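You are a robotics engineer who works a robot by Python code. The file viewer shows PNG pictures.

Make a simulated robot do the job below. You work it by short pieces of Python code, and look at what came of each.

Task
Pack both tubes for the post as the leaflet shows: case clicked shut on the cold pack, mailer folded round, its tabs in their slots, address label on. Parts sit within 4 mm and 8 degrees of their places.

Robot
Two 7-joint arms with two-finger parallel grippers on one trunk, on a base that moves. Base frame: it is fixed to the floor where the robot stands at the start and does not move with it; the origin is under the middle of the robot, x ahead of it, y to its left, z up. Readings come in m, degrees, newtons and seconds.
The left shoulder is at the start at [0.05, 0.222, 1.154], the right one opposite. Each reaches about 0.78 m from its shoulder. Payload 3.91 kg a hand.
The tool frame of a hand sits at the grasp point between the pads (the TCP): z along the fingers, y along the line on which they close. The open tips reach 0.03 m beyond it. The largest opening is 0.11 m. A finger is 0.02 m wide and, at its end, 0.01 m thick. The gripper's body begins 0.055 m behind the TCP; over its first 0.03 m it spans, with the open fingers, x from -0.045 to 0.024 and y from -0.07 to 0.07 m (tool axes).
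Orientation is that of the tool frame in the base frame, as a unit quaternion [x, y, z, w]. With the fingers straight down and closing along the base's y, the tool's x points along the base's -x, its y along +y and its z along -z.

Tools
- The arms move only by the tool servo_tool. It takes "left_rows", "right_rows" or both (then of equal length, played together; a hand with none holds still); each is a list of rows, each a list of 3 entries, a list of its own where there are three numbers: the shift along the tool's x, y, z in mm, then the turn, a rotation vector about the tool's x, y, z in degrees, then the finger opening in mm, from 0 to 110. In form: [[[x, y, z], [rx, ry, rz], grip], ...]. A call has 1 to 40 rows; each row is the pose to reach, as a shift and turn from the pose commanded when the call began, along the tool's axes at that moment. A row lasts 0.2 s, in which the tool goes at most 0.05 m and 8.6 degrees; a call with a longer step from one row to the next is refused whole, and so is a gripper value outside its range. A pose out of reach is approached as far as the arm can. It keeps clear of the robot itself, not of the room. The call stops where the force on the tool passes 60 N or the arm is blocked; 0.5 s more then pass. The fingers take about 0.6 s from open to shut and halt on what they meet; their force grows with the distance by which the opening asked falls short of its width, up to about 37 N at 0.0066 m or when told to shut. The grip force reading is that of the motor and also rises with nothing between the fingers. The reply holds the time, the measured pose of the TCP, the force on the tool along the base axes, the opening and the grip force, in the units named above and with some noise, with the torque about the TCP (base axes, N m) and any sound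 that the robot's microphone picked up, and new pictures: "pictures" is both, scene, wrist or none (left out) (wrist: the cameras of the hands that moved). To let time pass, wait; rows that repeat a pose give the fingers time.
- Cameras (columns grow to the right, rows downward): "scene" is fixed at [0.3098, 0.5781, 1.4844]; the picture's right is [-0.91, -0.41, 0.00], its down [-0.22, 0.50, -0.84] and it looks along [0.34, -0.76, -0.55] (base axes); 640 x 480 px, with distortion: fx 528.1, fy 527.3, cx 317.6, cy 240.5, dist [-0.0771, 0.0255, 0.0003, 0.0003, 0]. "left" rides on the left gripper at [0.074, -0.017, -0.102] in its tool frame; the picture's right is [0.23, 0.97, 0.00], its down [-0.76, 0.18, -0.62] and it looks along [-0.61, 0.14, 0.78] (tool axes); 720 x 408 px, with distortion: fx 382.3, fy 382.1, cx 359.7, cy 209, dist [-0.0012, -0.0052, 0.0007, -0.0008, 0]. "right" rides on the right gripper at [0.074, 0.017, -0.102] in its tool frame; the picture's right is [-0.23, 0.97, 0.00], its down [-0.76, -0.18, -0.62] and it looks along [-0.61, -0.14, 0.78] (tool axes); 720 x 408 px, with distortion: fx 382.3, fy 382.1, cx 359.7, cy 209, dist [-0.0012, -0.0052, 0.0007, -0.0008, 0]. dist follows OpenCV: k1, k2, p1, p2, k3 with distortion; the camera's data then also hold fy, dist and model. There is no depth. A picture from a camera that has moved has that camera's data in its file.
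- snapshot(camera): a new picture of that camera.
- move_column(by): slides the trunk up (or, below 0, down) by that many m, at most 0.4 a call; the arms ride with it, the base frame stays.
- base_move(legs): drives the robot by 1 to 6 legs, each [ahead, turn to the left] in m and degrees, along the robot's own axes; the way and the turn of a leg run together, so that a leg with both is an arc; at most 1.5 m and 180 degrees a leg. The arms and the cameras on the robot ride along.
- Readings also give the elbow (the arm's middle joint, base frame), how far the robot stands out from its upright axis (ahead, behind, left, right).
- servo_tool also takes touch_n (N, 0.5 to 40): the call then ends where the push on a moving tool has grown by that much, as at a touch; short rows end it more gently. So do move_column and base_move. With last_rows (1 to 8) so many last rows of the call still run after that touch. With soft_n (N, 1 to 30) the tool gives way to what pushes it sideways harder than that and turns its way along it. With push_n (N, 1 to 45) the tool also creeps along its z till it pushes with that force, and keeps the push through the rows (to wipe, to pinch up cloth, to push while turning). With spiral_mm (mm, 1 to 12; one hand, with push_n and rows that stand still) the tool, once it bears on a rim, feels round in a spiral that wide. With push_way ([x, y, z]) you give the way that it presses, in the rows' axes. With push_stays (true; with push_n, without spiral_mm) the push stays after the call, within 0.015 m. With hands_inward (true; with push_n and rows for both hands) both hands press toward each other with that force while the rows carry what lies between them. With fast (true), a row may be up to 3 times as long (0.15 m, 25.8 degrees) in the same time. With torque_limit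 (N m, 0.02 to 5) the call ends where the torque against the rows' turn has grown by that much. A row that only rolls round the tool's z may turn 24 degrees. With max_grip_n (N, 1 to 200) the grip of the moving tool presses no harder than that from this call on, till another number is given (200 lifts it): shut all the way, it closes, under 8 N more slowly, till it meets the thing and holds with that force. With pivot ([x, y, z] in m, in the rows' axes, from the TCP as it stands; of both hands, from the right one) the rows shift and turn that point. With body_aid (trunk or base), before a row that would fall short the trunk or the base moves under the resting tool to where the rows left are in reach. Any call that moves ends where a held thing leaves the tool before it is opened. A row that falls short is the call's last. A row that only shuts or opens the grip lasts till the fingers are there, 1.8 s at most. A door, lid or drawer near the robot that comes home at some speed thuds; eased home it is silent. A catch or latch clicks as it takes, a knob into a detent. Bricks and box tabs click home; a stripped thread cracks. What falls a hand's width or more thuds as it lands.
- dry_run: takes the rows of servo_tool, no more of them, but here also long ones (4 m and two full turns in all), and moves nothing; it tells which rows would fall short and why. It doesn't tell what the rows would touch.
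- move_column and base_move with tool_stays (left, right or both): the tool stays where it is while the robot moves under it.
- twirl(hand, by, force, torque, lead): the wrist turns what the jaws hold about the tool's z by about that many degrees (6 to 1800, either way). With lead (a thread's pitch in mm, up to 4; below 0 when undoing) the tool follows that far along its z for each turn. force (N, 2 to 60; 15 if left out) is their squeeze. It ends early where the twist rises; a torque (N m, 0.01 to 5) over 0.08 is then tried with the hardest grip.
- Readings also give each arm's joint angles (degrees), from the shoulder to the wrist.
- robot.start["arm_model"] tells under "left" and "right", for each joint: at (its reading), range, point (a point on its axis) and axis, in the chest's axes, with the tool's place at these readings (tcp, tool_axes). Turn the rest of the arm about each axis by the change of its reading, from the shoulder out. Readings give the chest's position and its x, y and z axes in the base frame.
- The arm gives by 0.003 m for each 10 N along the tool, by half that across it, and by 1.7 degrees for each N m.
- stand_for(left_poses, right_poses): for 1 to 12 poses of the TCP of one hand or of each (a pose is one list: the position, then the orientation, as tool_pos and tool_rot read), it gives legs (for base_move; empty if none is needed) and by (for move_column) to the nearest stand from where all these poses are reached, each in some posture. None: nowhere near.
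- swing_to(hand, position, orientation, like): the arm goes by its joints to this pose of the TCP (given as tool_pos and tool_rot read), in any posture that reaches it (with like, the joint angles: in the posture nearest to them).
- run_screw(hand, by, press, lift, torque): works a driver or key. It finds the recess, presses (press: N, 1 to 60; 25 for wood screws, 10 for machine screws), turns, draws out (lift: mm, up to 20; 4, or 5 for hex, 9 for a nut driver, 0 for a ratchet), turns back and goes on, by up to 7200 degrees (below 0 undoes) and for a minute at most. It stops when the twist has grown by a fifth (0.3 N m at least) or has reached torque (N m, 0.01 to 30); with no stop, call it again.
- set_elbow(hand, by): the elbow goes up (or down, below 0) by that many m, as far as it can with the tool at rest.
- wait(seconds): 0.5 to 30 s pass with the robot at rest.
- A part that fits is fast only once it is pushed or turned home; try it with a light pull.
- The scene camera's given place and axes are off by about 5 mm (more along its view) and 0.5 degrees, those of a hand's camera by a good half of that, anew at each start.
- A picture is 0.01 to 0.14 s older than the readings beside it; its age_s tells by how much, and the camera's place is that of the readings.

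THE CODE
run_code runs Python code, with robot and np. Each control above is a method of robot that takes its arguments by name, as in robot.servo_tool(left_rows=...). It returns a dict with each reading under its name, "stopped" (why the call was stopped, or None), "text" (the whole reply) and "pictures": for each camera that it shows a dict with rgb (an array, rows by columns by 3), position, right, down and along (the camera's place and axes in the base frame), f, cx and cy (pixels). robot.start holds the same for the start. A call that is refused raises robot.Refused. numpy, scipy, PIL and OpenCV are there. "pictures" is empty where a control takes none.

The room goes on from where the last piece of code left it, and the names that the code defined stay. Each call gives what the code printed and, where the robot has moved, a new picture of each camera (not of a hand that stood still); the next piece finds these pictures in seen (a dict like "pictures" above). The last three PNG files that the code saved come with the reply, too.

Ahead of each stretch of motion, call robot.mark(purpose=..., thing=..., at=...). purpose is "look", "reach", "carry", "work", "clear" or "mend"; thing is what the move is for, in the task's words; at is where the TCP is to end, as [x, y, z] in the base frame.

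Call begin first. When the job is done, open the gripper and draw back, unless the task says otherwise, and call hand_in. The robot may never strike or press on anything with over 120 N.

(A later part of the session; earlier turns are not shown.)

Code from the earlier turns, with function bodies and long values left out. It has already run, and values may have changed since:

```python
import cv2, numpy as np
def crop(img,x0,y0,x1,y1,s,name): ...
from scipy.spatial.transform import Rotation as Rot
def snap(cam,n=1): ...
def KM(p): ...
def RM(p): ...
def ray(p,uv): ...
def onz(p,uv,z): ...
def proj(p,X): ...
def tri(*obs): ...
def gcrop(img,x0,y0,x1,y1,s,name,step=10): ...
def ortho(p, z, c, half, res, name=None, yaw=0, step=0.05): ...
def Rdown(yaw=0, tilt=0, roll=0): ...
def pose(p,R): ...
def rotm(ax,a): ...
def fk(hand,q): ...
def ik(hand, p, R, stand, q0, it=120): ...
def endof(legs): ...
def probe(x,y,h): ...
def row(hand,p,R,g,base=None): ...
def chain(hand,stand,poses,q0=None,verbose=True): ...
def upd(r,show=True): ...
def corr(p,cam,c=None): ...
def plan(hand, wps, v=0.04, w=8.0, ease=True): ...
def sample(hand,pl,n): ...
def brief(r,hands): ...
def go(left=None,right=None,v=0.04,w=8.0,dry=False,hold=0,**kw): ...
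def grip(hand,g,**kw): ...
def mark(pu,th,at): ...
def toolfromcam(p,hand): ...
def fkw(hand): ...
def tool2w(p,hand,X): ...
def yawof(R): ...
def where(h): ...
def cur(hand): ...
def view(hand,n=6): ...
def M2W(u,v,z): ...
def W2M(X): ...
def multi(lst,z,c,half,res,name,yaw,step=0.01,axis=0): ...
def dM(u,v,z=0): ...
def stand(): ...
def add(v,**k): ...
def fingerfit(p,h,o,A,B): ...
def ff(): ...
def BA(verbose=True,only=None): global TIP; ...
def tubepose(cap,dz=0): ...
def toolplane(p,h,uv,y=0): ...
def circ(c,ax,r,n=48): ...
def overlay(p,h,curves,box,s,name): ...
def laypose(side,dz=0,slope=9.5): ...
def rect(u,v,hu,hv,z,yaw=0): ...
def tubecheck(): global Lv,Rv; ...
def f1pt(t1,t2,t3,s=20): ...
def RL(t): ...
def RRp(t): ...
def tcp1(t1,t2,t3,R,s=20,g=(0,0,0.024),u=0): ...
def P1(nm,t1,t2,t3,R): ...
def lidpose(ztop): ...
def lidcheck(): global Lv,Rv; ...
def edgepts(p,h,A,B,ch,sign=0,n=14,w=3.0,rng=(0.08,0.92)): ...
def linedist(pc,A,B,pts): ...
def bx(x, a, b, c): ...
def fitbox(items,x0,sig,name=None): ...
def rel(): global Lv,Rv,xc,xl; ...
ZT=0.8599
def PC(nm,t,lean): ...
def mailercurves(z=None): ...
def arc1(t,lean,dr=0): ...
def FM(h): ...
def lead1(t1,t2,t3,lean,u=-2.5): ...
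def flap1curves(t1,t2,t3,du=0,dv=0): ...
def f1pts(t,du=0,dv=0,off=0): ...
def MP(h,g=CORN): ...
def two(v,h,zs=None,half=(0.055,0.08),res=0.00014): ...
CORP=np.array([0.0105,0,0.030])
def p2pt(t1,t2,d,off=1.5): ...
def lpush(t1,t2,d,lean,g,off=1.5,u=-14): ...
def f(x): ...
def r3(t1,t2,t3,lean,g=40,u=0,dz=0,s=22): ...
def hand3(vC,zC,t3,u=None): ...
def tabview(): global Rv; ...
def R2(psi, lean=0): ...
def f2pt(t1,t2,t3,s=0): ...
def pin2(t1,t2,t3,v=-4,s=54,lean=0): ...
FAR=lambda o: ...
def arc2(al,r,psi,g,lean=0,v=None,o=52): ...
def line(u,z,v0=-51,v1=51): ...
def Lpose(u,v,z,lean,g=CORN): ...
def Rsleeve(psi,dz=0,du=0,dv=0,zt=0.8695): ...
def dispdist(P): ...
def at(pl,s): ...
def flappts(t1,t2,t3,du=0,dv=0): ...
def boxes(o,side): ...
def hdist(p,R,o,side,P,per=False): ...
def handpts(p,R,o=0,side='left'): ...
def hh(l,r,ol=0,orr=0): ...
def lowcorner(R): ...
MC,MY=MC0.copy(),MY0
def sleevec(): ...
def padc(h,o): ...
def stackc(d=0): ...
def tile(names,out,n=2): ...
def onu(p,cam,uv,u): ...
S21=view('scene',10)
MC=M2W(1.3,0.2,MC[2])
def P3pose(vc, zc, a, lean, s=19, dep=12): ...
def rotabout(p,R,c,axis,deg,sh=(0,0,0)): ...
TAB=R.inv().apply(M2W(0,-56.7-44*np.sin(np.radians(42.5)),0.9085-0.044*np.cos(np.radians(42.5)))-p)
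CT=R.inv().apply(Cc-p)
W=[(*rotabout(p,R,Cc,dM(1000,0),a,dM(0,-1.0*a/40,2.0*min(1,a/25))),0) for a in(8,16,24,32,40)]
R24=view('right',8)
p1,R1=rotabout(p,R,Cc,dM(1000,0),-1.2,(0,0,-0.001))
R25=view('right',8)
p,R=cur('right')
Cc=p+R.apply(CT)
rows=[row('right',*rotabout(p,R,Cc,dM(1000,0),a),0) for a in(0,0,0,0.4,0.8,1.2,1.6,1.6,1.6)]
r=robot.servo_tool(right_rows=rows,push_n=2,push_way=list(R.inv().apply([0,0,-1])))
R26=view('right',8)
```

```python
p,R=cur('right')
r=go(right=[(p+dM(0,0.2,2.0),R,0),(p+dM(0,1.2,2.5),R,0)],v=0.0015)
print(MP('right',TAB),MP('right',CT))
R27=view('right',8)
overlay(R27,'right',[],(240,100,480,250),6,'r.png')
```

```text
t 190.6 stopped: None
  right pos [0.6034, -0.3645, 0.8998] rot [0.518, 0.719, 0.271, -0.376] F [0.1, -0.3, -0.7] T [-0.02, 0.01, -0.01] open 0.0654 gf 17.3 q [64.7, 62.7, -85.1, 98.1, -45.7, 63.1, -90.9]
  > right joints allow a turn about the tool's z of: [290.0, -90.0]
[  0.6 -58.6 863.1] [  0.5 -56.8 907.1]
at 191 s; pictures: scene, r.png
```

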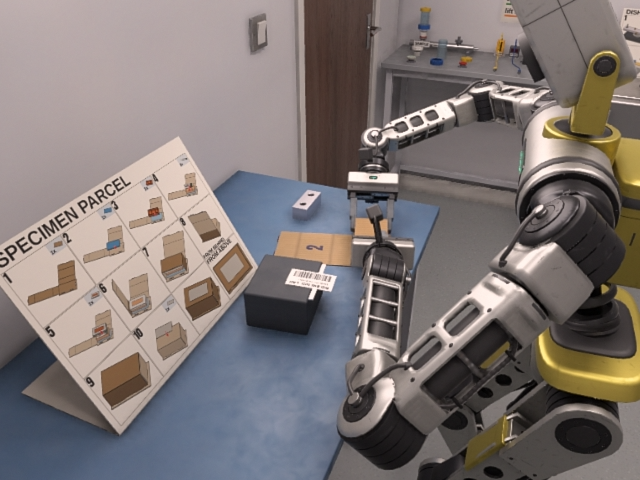

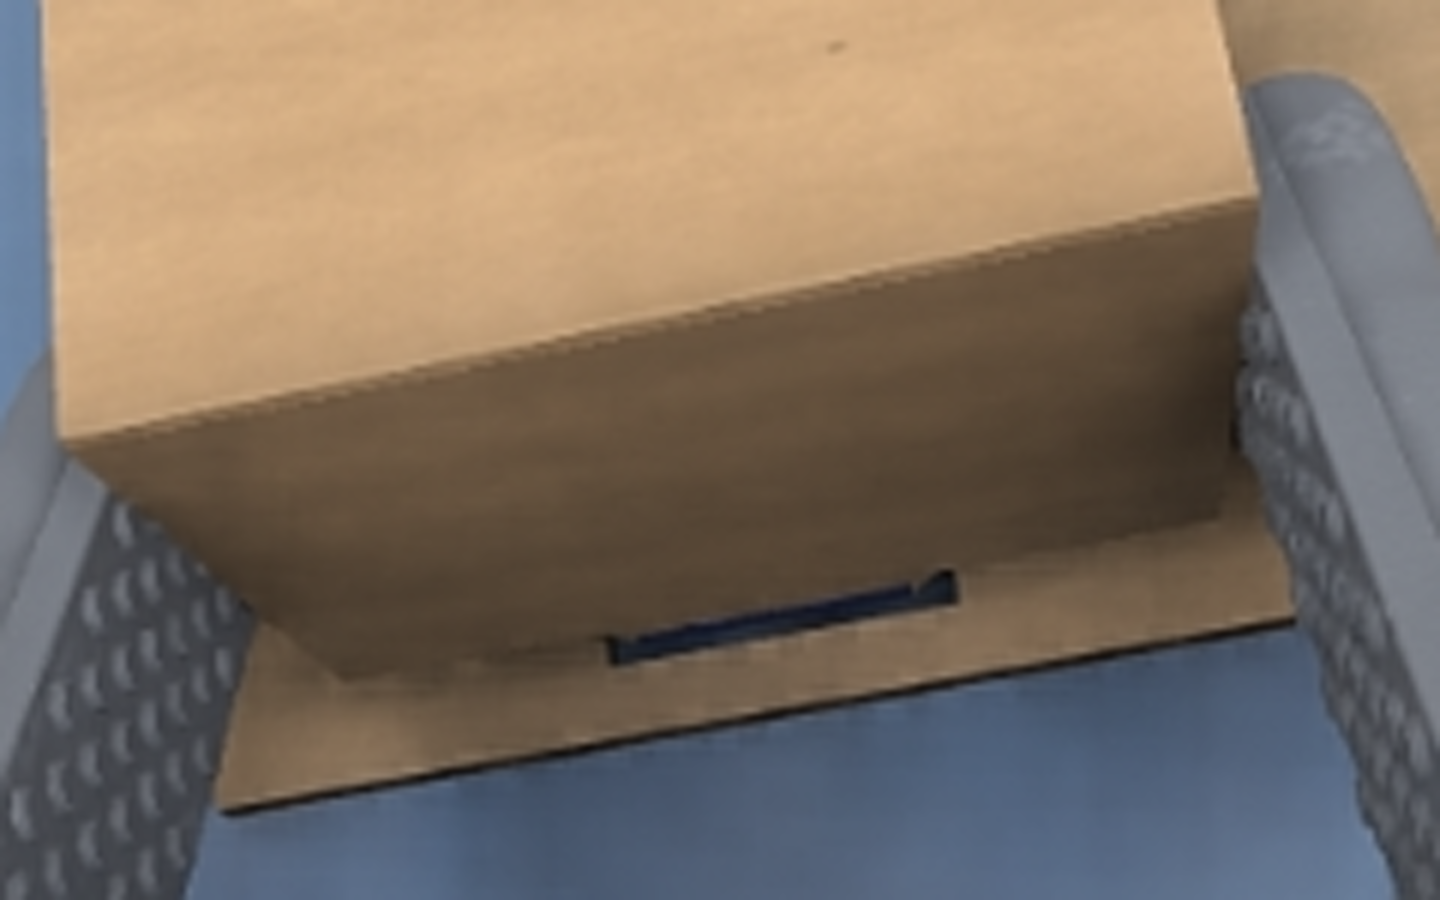

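```python
p,R=cur('right')
r=go(right=[(p+dM(0,0,-12),R,0)],v=0.002,touch_n=14)
print(MP('right',TAB),MP('right',CT))
R28=view('right',8)
overlay(R28,'right',[],(240,100,480,250),6,'r.png')
```

```text
t 192.6 stopped: stopped in row 8 (right hand): the force on the tool changed by as much as was asked; the commanded pose now lies on the row's line, as far along as the tool got
  right pos [0.6033, -0.365, 0.8942] rot [0.517, 0.717, 0.273, -0.38] F [-1.1, -0.8, 4.0] T [-0.05, 0.01, -0.01] open 0.0654 gf 17.2 q [63.7, 62.2, -84.8, 97.3, -45.3, 63.1, -92.0]
  > right joints allow a turn about the tool's z of: [290.0, -80.0]
  > heard: click
  > stopped in row 8 (right hand): the force on the tool changed by as much as was asked; the commanded pose now lies on the row's line, as far along as the tool got
[  0.5 -58.4 857.8] [  0.4 -57.1 901.7]
at 193 s; pictures: scene, right, r.png
```

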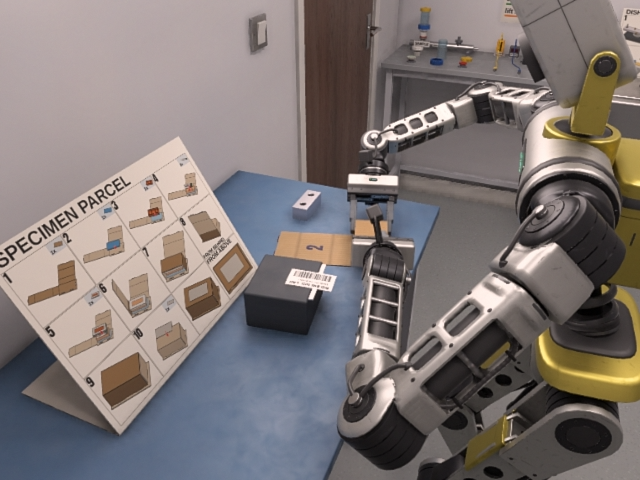

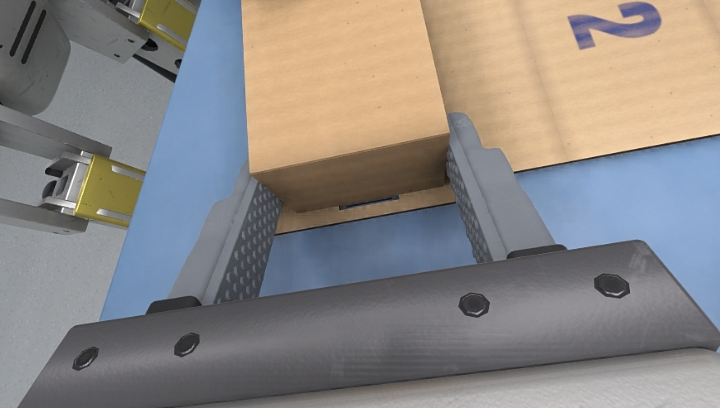

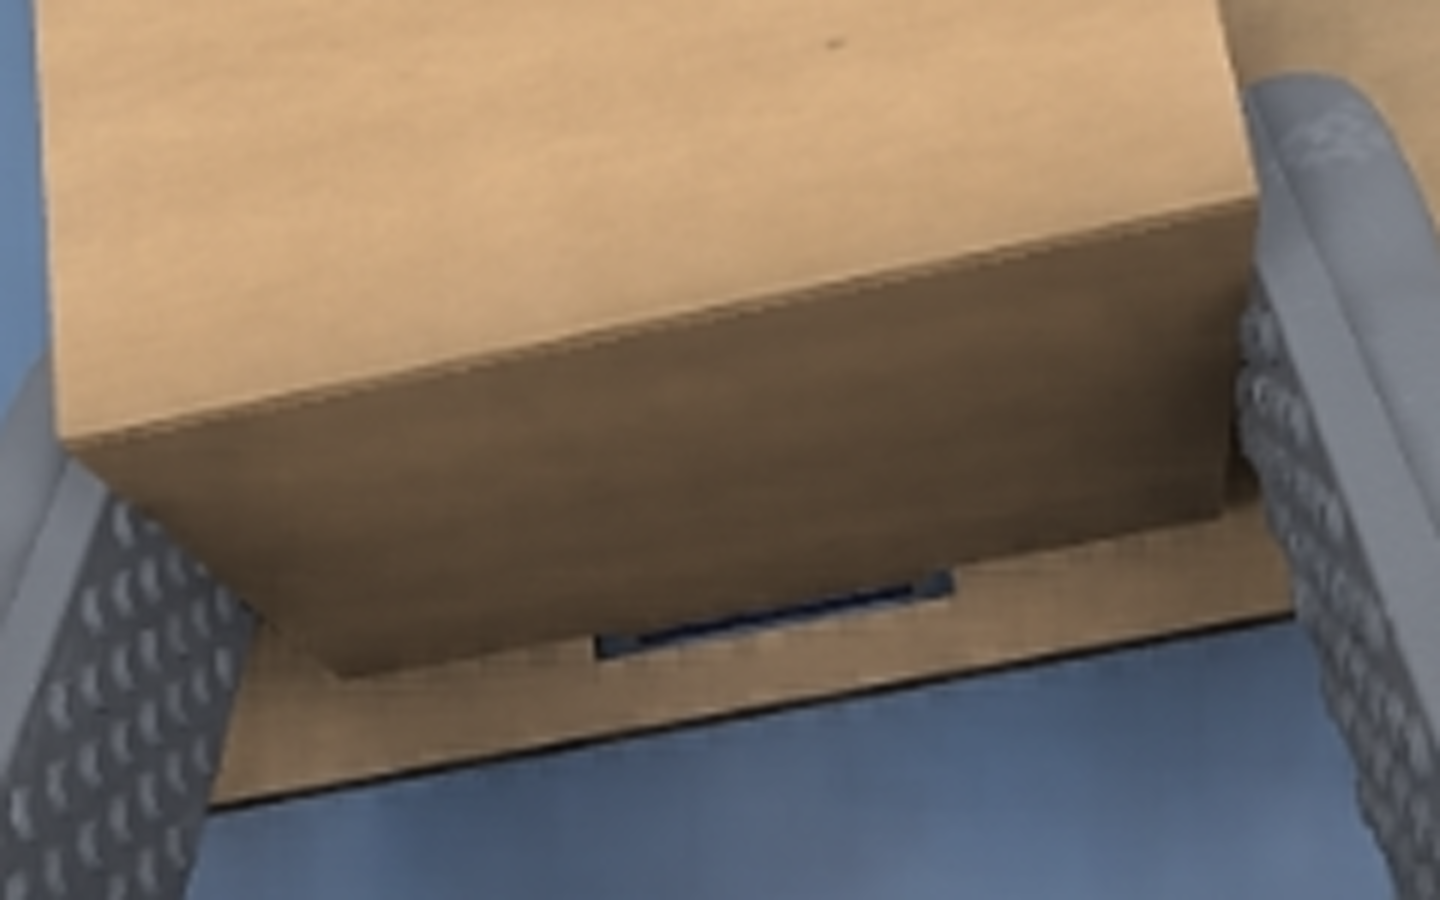

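```python
p,R=cur('right');phome,Rhome=p.copy(),R
Lw=[(*Lpose(-5,25,0.940,62),0),(*Lpose(130,66,0.945,50),0)]
pl=plan('left',Lw);print([float(dispdist(handpts(*at(pl,s)))) for s in np.linspace(0,1,12)])
mark('work','flap 1 tab (light pull)',p+[0,0,0.004])
r=go(left=Lw,right=[(p+dM(0,0,4),R,0)],v=0.022,hold=2)
print(MP('right',TAB),MP('right',CT))
R29=view('right',8);L29=view('left',8)
overlay(R29,'right',[],(240,100,480,250),6,'r.png');overlay(L29,'left',[],(400,20,640,260),4,'l.png')
```

```text
[7.9, 5.6, 13.5, 30.6, 29.4, 26.0, 24.9, 25.3, 27.9, 31.1, 34.3, 37.4]
t 195.1 stopped: None
  left pos [0.6769, -0.1789, 0.9725] rot [0.735, -0.529, 0.346, 0.247] F [-0.3, -0.6, 0.5] T [0.01, 0.02, 0.0] open 0.0 gf 28.5 q [71.8, 39.1, -78.5, 104.1, -90.7, 44.3, -17.2]
  right pos [0.6049, -0.3645, 0.8983] rot [0.517, 0.717, 0.273, -0.38] F [-0.6, -0.1, 0.0] T [-0.03, -0.01, 0.06] open 0.0654 gf 17.1 q [64.1, 62.3, -84.7, 97.7, -45.4, 63.2, -91.3]
  > left_mean force: [0.48, 0.21, 0.19]
  > right_mean force: [-0.2, 0.11, -0.04]
  > left joints allow a turn about the tool's z of: [150.0, -190.0]
  > right joints allow a turn about the tool's z of: [290.0, -90.0]
[  1.6 -57.7 862.1] [  1.5 -56.2 906.1]
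at 195 s; pictures: scene, right, left, r.png, l.png
```

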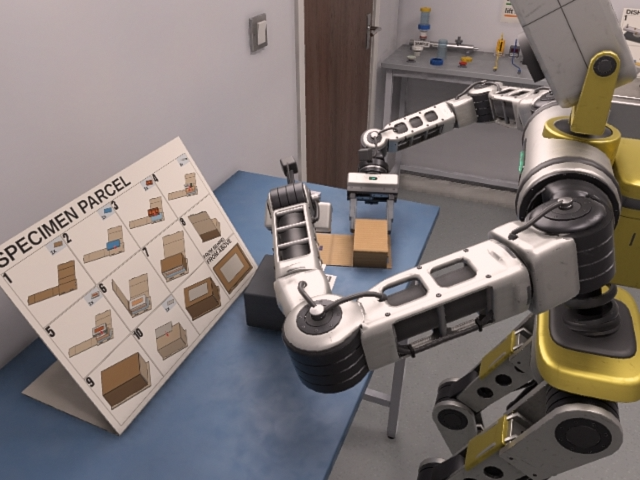

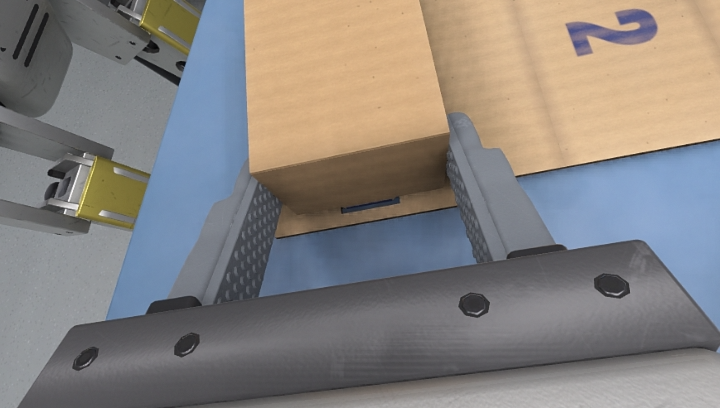

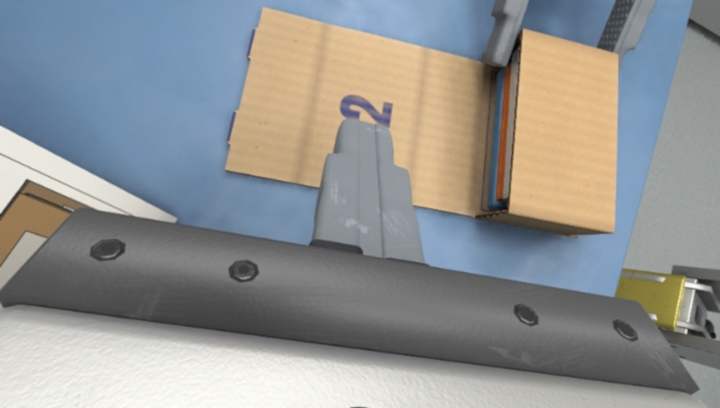

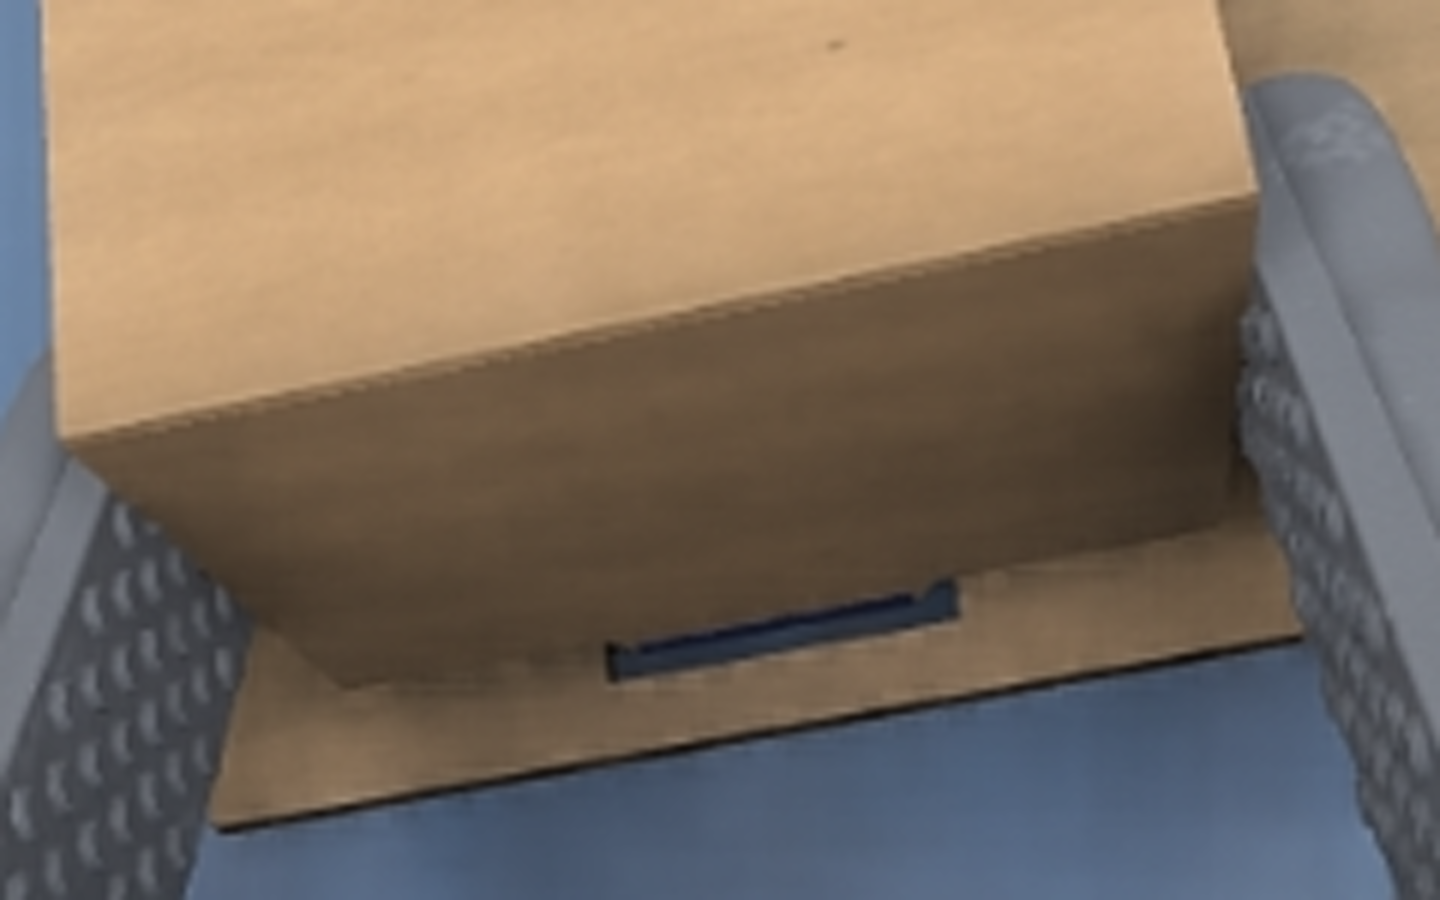

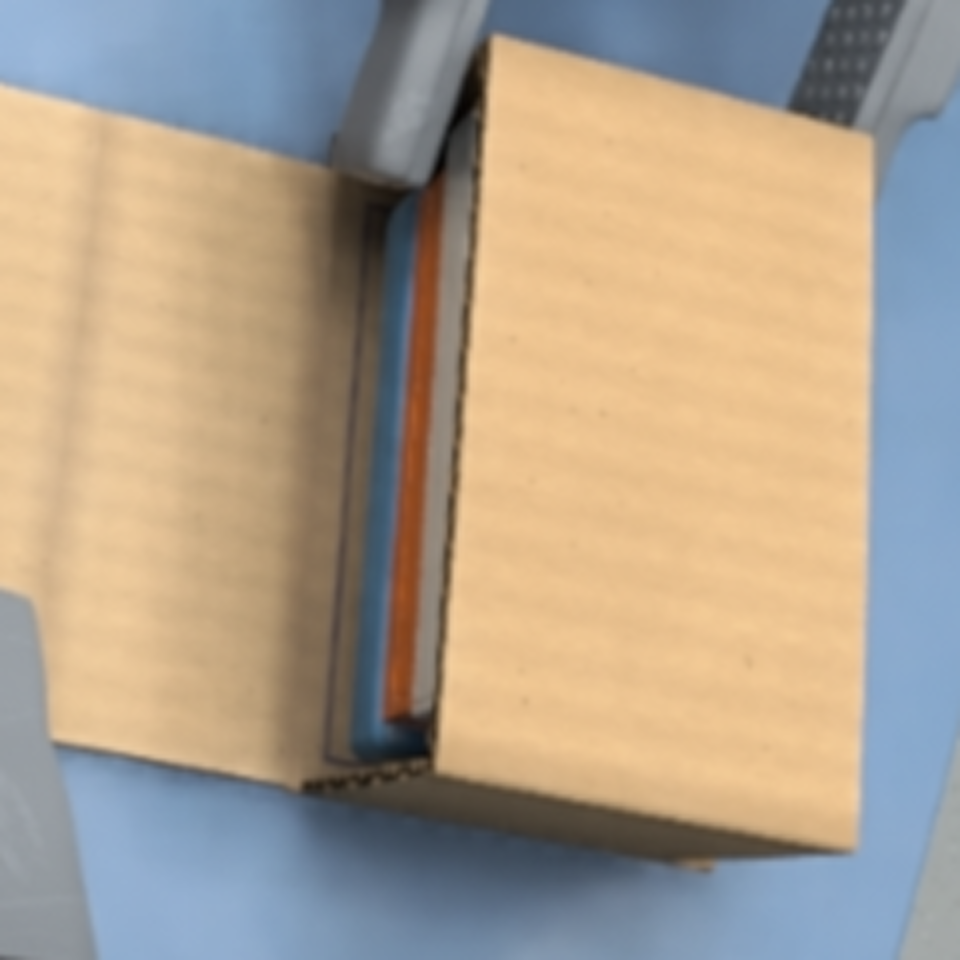

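```python
p,R=cur('right')
mark('work','flap 1 tab',p+[0,0,-0.004])
r=go(right=[(p+dM(-0.3,-0.7,-1.0),R,0),(p+dM(-0.5,-0.7,-12),R,0)],v=0.0016,touch_n=18)
print(MP('right',TAB),MP('right',CT))
R30=view('right',8);L30=view('left',8)
overlay(R30,'right',[],(240,100,480,250),6,'r.png');overlay(L30,'left',sleevec(),(200,0,680,260),3,'l.png')
```

```text
t 197.6 stopped: stopped in row 9 (right hand): the force on the tool changed by as much as was asked; the commanded pose now lies on the row's line, as far along as the tool got
  right pos [0.6044, -0.3648, 0.8953] rot [0.517, 0.717, 0.274, -0.38] F [-1.6, -2.0, 2.6] T [0.02, 0.04, -0.01] open 0.0654 gf 16.9 q [63.5, 62.1, -84.4, 97.2, -45.5, 63.3, -92.0]
  > right joints allow a turn about the tool's z of: [290.0, -80.0]
  > heard: click
  > stopped in row 9 (right hand): the force on the tool changed by as much as was asked; the commanded pose now lies on the row's line, as far along as the tool got
[  1.7 -58.9 858.8] [  1.6 -57.5 902.8]
at 198 s; pictures: scene, right, r.png, l.png
```

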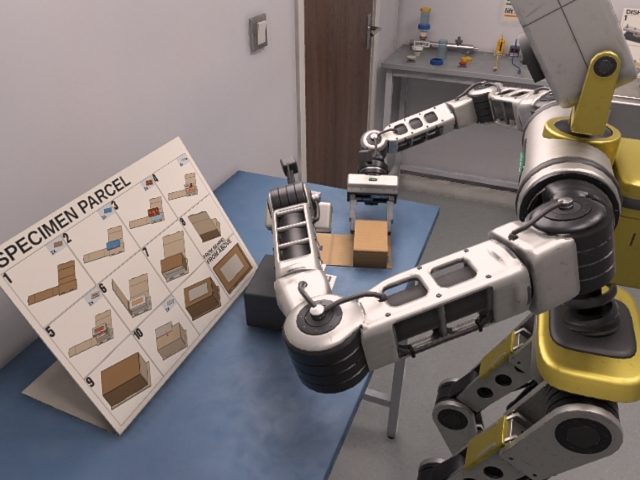

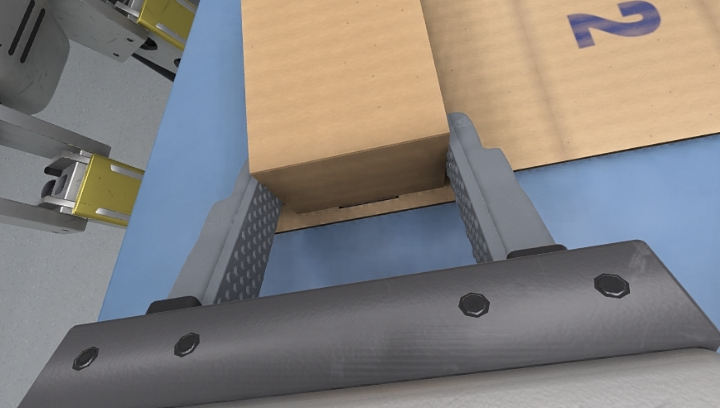

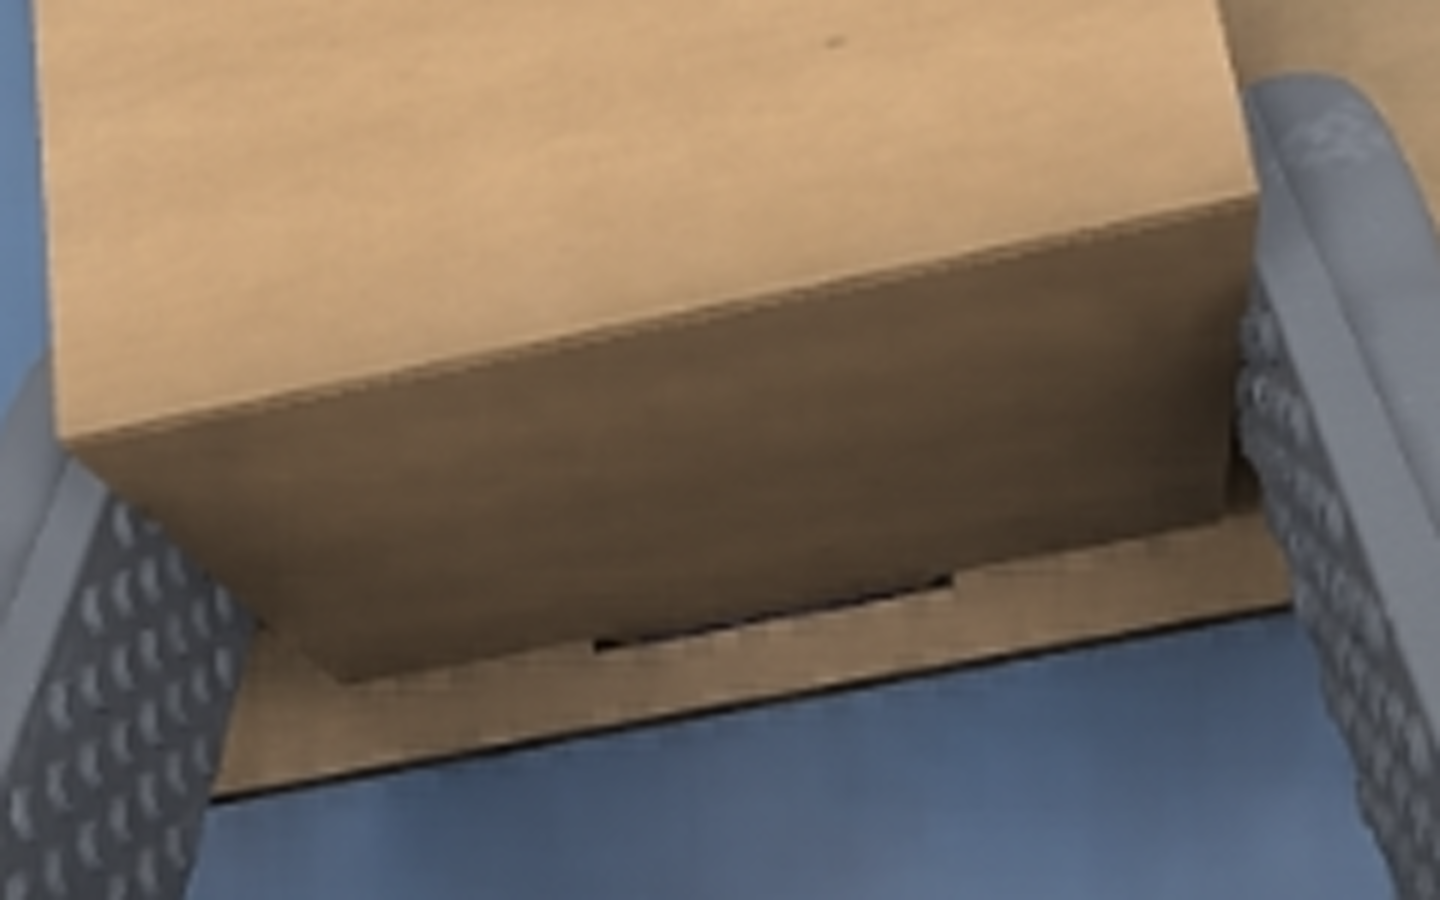

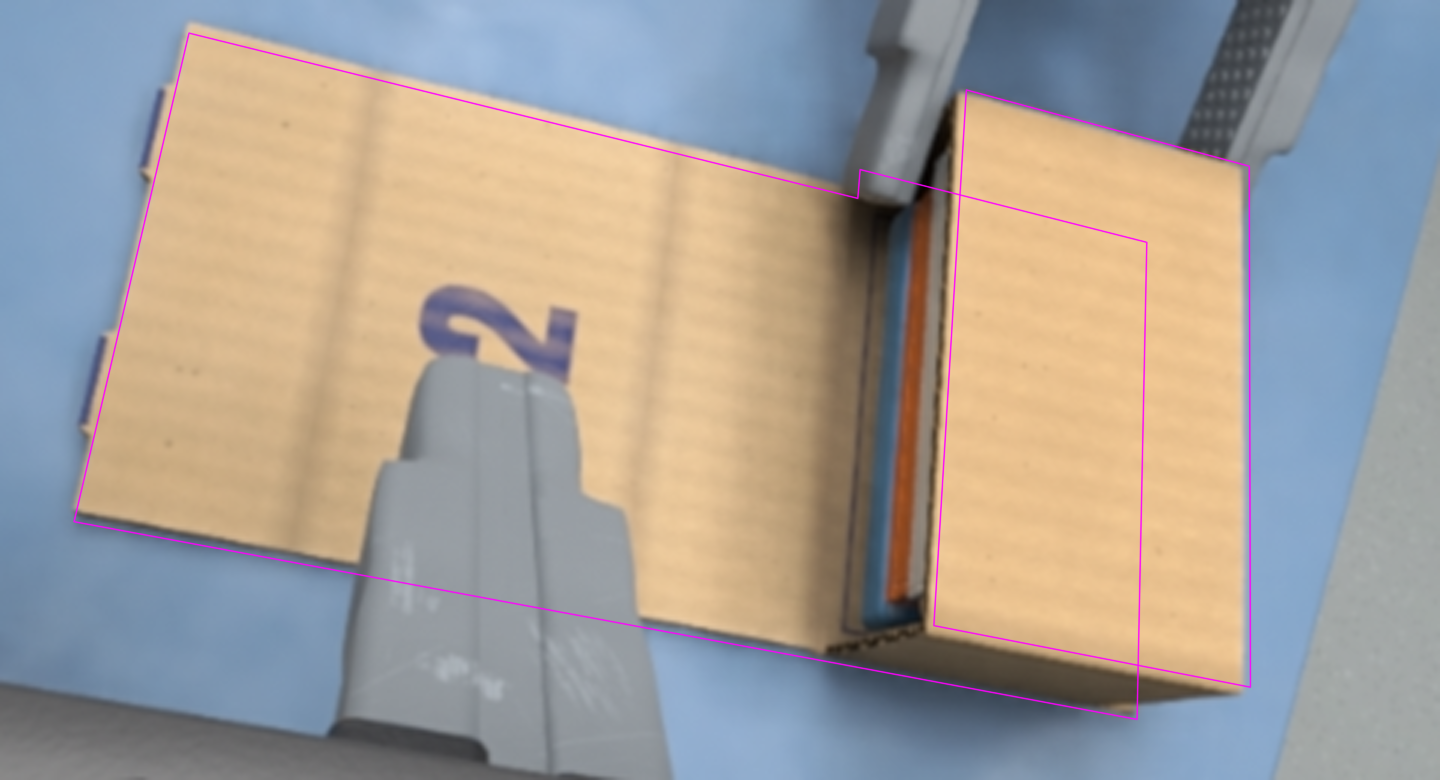

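```python
MC=M2W(1.3,-2.0,MC[2]);MC0,MY0=MC.copy(),MY
ph,Rh=cur('right');E0=M2W(-43,0,ZT);V0=dM(0,1000);SH=dM(10,-12);DY=-10
def parcelpose(s,t):
    p,R=rotabout(ph,Rh,E0,-V0,t);return rotabout(p,R,MC0,[0,0,1],DY*s,SH*s)
MC=MC0+SH;MY=MY0+DY
print(MC,[W2M(np.r_[P,0.9]) for P in[(0.7768,-0.3524),(0.7578,-0.351)]])
for v,h,lean in((60,62,42),(62,32,38),(50,26,41),(38,24,47)):
    l=Lpose(183,v,ZT+h/1000,lean,CORP);P=handpts(*l);print(v,h,lean,dispdist(P),'low',P[:,2].min().round(4),'maxx',P[P[:,0].argmax()].round(3))
# leaflet plane from scene picture
cs=corr(S21,'scene')
a=np.array([0.773,-0.15,ZT]);b=np.array([0.751,0.275,ZT]);e=(b-a)/np.linalg.norm(b-a)
d=ray(cs,(178.5,136.5));o=np.array(cs['position']);T=o+d*((a-o)@e)/(d@e);print('leaflet top corner',T.round(3))
nl=np.cross(e,T-a);nl/=np.linalg.norm(nl);nl*=-np.sign(nl[0]);LA,LN,LE=a,nl,e
def leafdist(P):
    dn=np.maximum((P-LA)@LN,0);de=np.maximum(-(P-LA)@LE,0);return round(float(np.hypot(dn,de).min())*1000,1)
for v,h,lean in((60,62,42),(62,32,38),(50,26,41),(38,24,47)): print(leafdist(handpts(*Lpose(183,v,ZT+h/1000,lean,CORP))))
chain('left',stand(),[('pre',*Lpose(183,60,ZT+0.062,42,CORP)),('in',*Lpose(183,38,ZT+0.024,47,CORP))])
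Rp=R2(0,-55);pp=M2W(-20,-22,0.905)-Rp.apply([-0.0095,0.044,0.03])
chain('right',stand(),[('tilt',*parcelpose(1,10)),('down',*parcelpose(1,0)),('press',pp,Rp)])
print([hdist(pp,Rp,80,'right',flappts(90,t,t+8)) for t in(100,110,120,125,130,135,140)])
MC1,MY1=MC.copy(),MY
```

```text
[ 0.596  -0.3071  0.8629] [array([172. , -71.7, 900. ]), array([153.5, -67.4, 900. ])]
60 62 42 19.7 low 0.9082 maxx [ 0.83  -0.164  0.994]
62 32 38 6.0 low 0.8793 maxx [ 0.831 -0.167  0.967]
50 26 41 5.8 low 0.8725 maxx [ 0.832 -0.175  0.959]
38 24 47 0.4 low 0.8689 maxx [ 0.833 -0.18   0.952]
leaflet top corner [ 0.91  -0.143  1.121]
0.0
0.0
0.0
0.0
   left pre [ 74.  19. -77.  67. -77.  60. -48.] err 0.000 max 0.000 [0.52 0.11 1.08]
   left in [ 68.  16. -75.  61. -76.  55. -55.] err 0.000 max 0.000 [0.51 0.09 1.05]
   right tilt [ 53.  72. -76. 108. -48.  49. -94.] err 0.000 max 0.000 [ 0.39 -0.7   1.09]
   right down [ 52.  67. -73. 102. -50.  57. -85.] err 0.000 max 0.000 [ 0.4  -0.69  1.08]
   right press [ 50.  77. -71. 122. -54.  50. -75.] err 0.000 max 0.000 [ 0.37 -0.71  1.11]
[21.1, 14.5, 8.4, 3.5, -0.1, -3.9, -3.8]
at 198 s; pictures: none, as the robot has not moved
```

```python
MC,MY=MC0.copy(),MY0
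SH=dM(2,-13);DY=-10
MC=MC0+SH;MY=MY0+DY
print(MC,[W2M(np.r_[P,0.9]) for P in[(0.7768,-0.3524),(0.7578,-0.351)]])
for u,v,h,lean in((160,60,70,40),(162,61,33,35),(163,50,29,39),(163,39,30,45)):
    l=Lpose(u,v,ZT+h/1000,lean,CORP);P=handpts(*l);print(v,h,lean,dispdist(P),leafdist(P),'low',P[:,2].min().round(4))
Lw=[(*Lpose(160,60,ZT+0.070,40,CORP),0)]
pl=plan('left',Lw);print([(float(dispdist(handpts(*at(pl,s)))),leafdist(handpts(*at(pl,s)))) for s in np.linspace(0,1,6)])
```

```text
[ 0.5887 -0.3106  0.8629] [array([179.7, -69.3, 900. ]), array([161.2, -65.1, 900. ])]
60 70 40 29.5 27.2 low 0.9167
61 33 35 13.6 12.0 low 0.8811
50 29 39 11.9 5.5 low 0.876
39 30 45 8.4 0.4 low 0.8754
[(38.8, 96.4), (35.8, 82.6), (32.9, 68.7), (30.9, 54.9), (29.7, 41.1), (29.5, 27.2)]
at 198 s; pictures: none, as the robot has not moved
```

```python
def Lp2(u,v,z,lean,psi=0,yaw=0,g=CORP):
    R=Rot.from_euler('z',yaw,degrees=True)*Rot.from_rotvec(-dM(0,1000)*np.radians(psi))*RL(lean);return M2W(u,v,z)-R.apply(g),R
for psi,yaw in((0,12),(5,8),(6,14),(0,20),(8,20)):
    out=[]
    for u,v,h,lean in((168,62,33,36),(170,50,29,40),(172,38,30,46)):
        P=handpts(*Lp2(u,v,ZT+h/1000,lean,psi,yaw));out.append((float(dispdist(P)),leafdist(P)))
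    print(psi,yaw,out)
```

```text
0 12 [(12.3, 25.9), (11.0, 18.8), (9.0, 12.3)]
5 8 [(13.9, 24.8), (13.0, 17.0), (9.6, 9.7)]
6 14 [(13.0, 36.2), (12.5, 28.5), (9.6, 21.3)]
0 20 [(9.7, 37.8), (8.1, 33.1), (4.9, 27.0)]
8 20 [(11.5, 48.9), (12.6, 41.3), (9.7, 34.1)]
at 198 s; pictures: none, as the robot has not moved
```

```python
ss=[0.05,0.15,0.28,0.42,0.56,0.7,0.83,0.94,1,1]
rows=[row('right',*parcelpose(s,11*s),0) for s in ss]
print(robot.dry_run(right_rows=rows)['text'])
mark('work','mailer flap 2',parcelpose(1,11)[0])
r=robot.servo_tool(right_rows=rows,push_n=2.5,push_way=list(Rh.inv().apply([0,0,-1])));upd(r,False);brief(r,['right'])
print((cur('right')[0]-parcelpose(1,11)[0])*1000)
R31=view('right',8);L31=view('left',8);S31=view('scene',8)
def tilted(cs_,t):
    Q=Rot.from_rotvec(-dM(0,1000)*np.radians(t));E=M2W(-43,0,ZT);return [E+Q.apply(c-E) for c in cs_]
overlay(R31,'right',tilted(sleevec(),11),(0,0,720,408),2,'r.png');overlay(L31,'left',tilted(sleevec(),11),(0,0,720,408),2,'l.png');overlay(S31,'scene',tilted(sleevec(),11),(260,170,420,290),6,'s.png')
```

```text
every row is in reach
t 199.9 stopped: None
  right pos [0.5906, -0.3794, 0.9022] rot [0.543, 0.694, 0.368, -0.297] F [0.3, 2.3, 5.2] T [0.1, 0.22, -0.09] open 0.0654 gf 17.0 q [58.1, 73.9, -82.4, 110.3, -45.9, 45.8, -96.5]
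  > right joints allow a turn about the tool's z of: [290.0, -80.0]
[-0.7708  1.7211 -0.76  ]
at 200 s; pictures: scene, right, r.png, l.png, s.png
```

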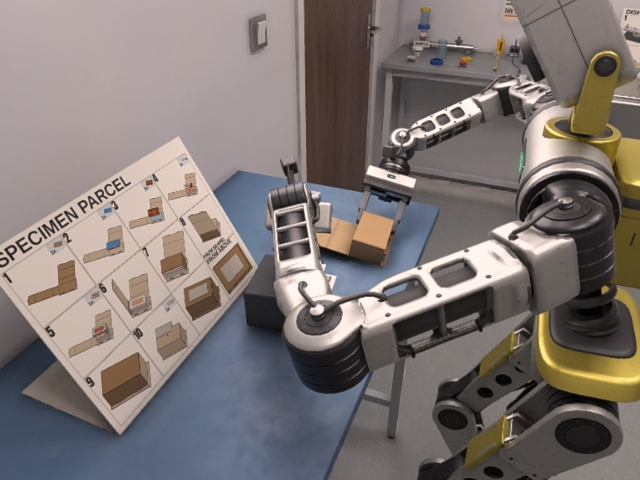

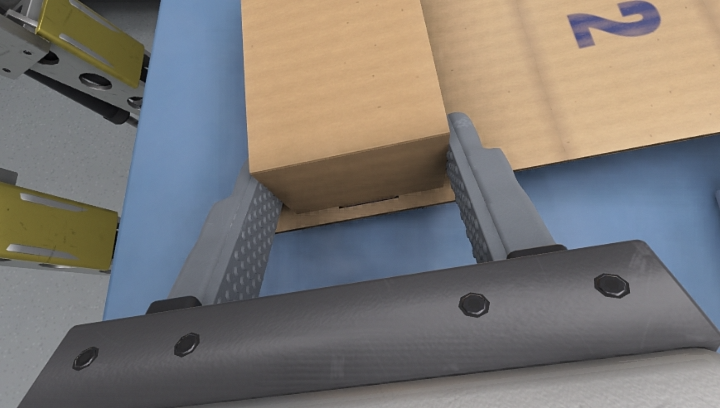

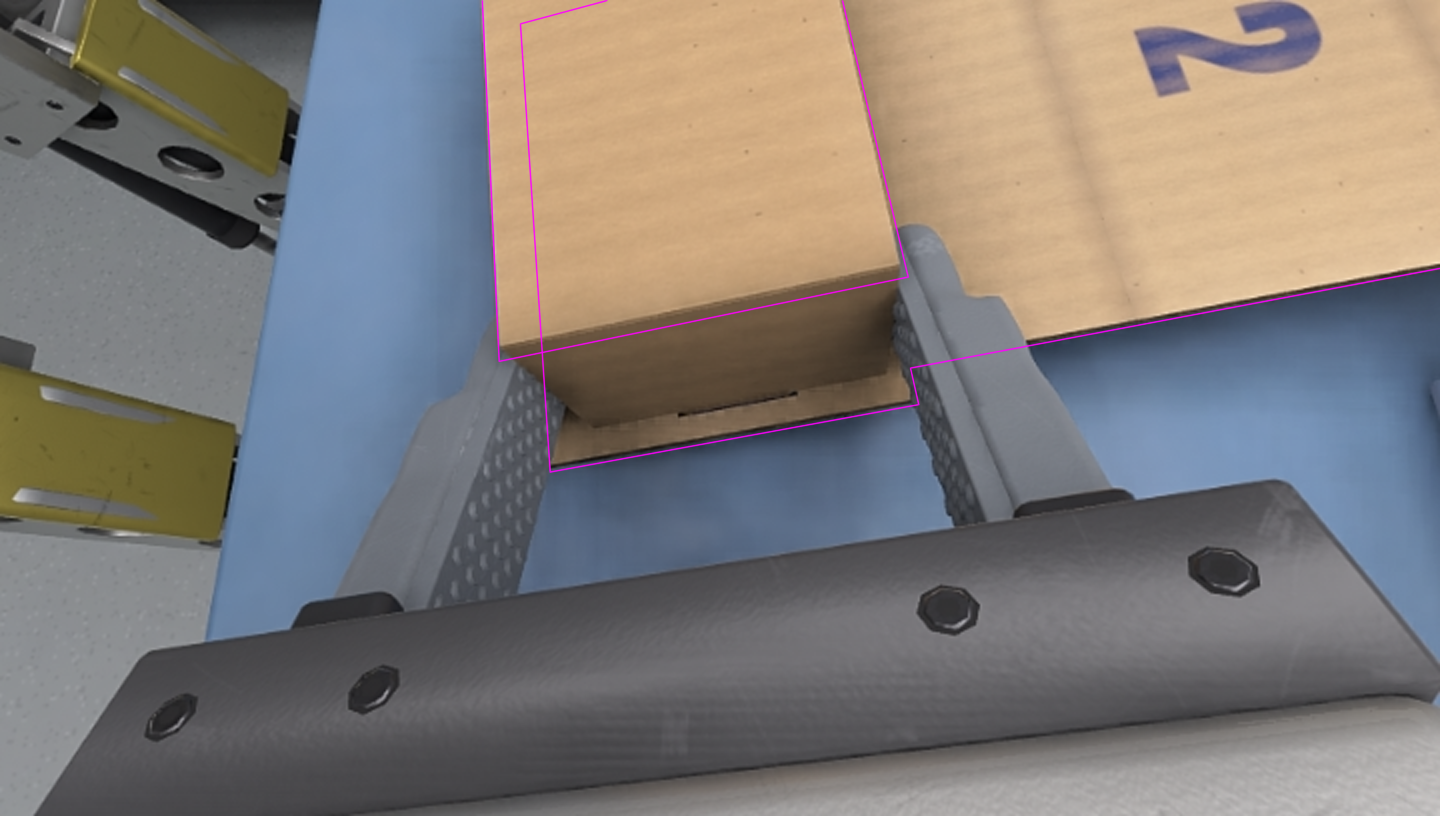

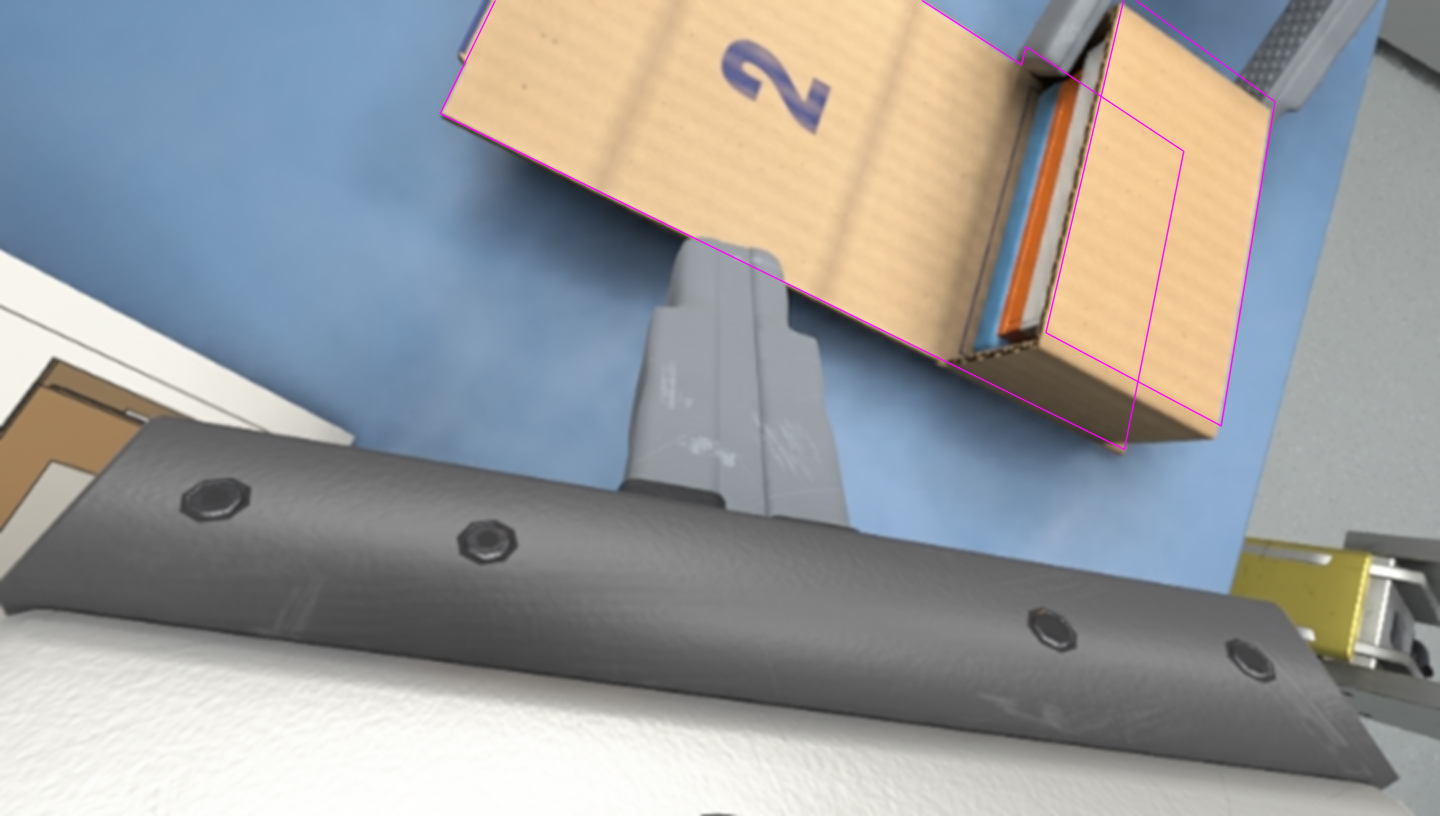

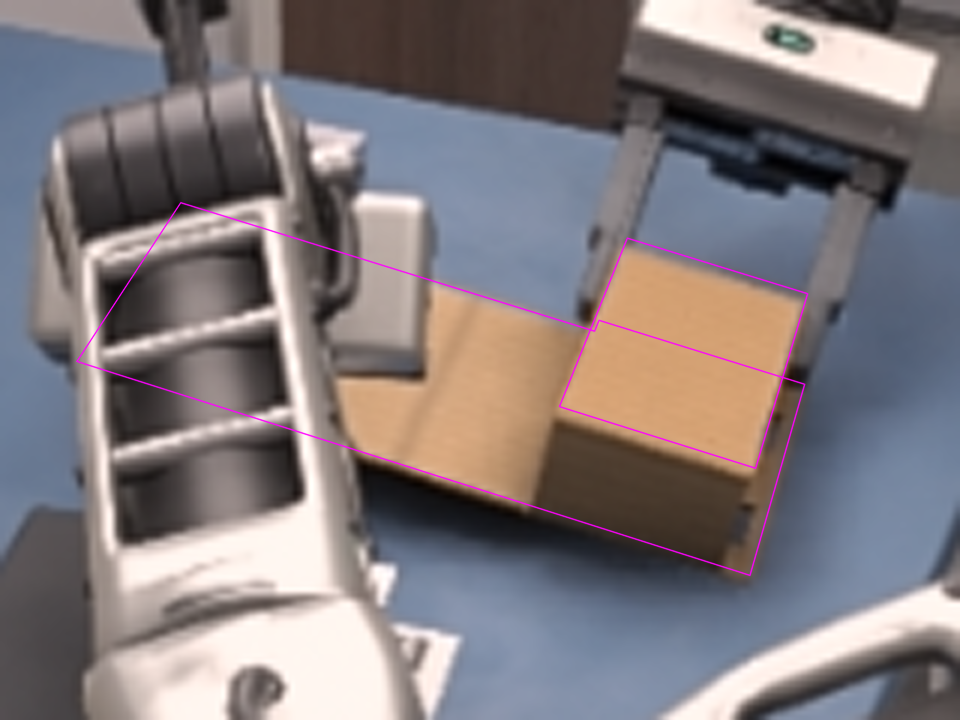

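```python
Lw=[(*Lp2(u,v,ZT+h/1000,lean,6,14),0) for u,v,h,lean in((160,65,62,40),(170,64,33,36),(172,51,29,40),(174,39,30,46))]
pl=plan('left',Lw);ch=[(float(dispdist(handpts(*at(pl,s)))),leafdist(handpts(*at(pl,s)))) for s in np.linspace(0,1,12)];print(ch)
assert np.min(ch)>7
mark('reach','mailer flap 2',Lw[-1][0])
r=go(left=Lw,v=0.014)
print(MP('left',CORP))
R32=view('right',8);L32=view('left',8)
overlay(L32,'left',tilted(sleevec(),11),(0,0,720,408),2,'l.png')
```

```text
[(38.7, 96.4), (33.3, 87.6), (28.3, 78.9), (25.3, 70.3), (23.4, 61.7), (21.7, 53.1), (15.8, 44.4), (12.2, 35.8), (12.3, 30.3), (11.9, 25.9), (11.2, 22.8), (9.4, 19.6)]
t 202.3 stopped: None
  left pos [0.7438, -0.2193, 0.9025] rot [0.754, -0.529, 0.35, 0.174] F [0.4, 3.8, 1.8] T [0.01, -0.02, -0.01] open 0.0 gf 28.8 q [69.7, 23.9, -83.6, 84.4, -102.7, 40.4, -16.3]
  > left joints allow a turn about the tool's z of: [160.0, -230.0]
[175.3  40.2 888.4]
at 202 s; pictures: scene, left, l.png
```

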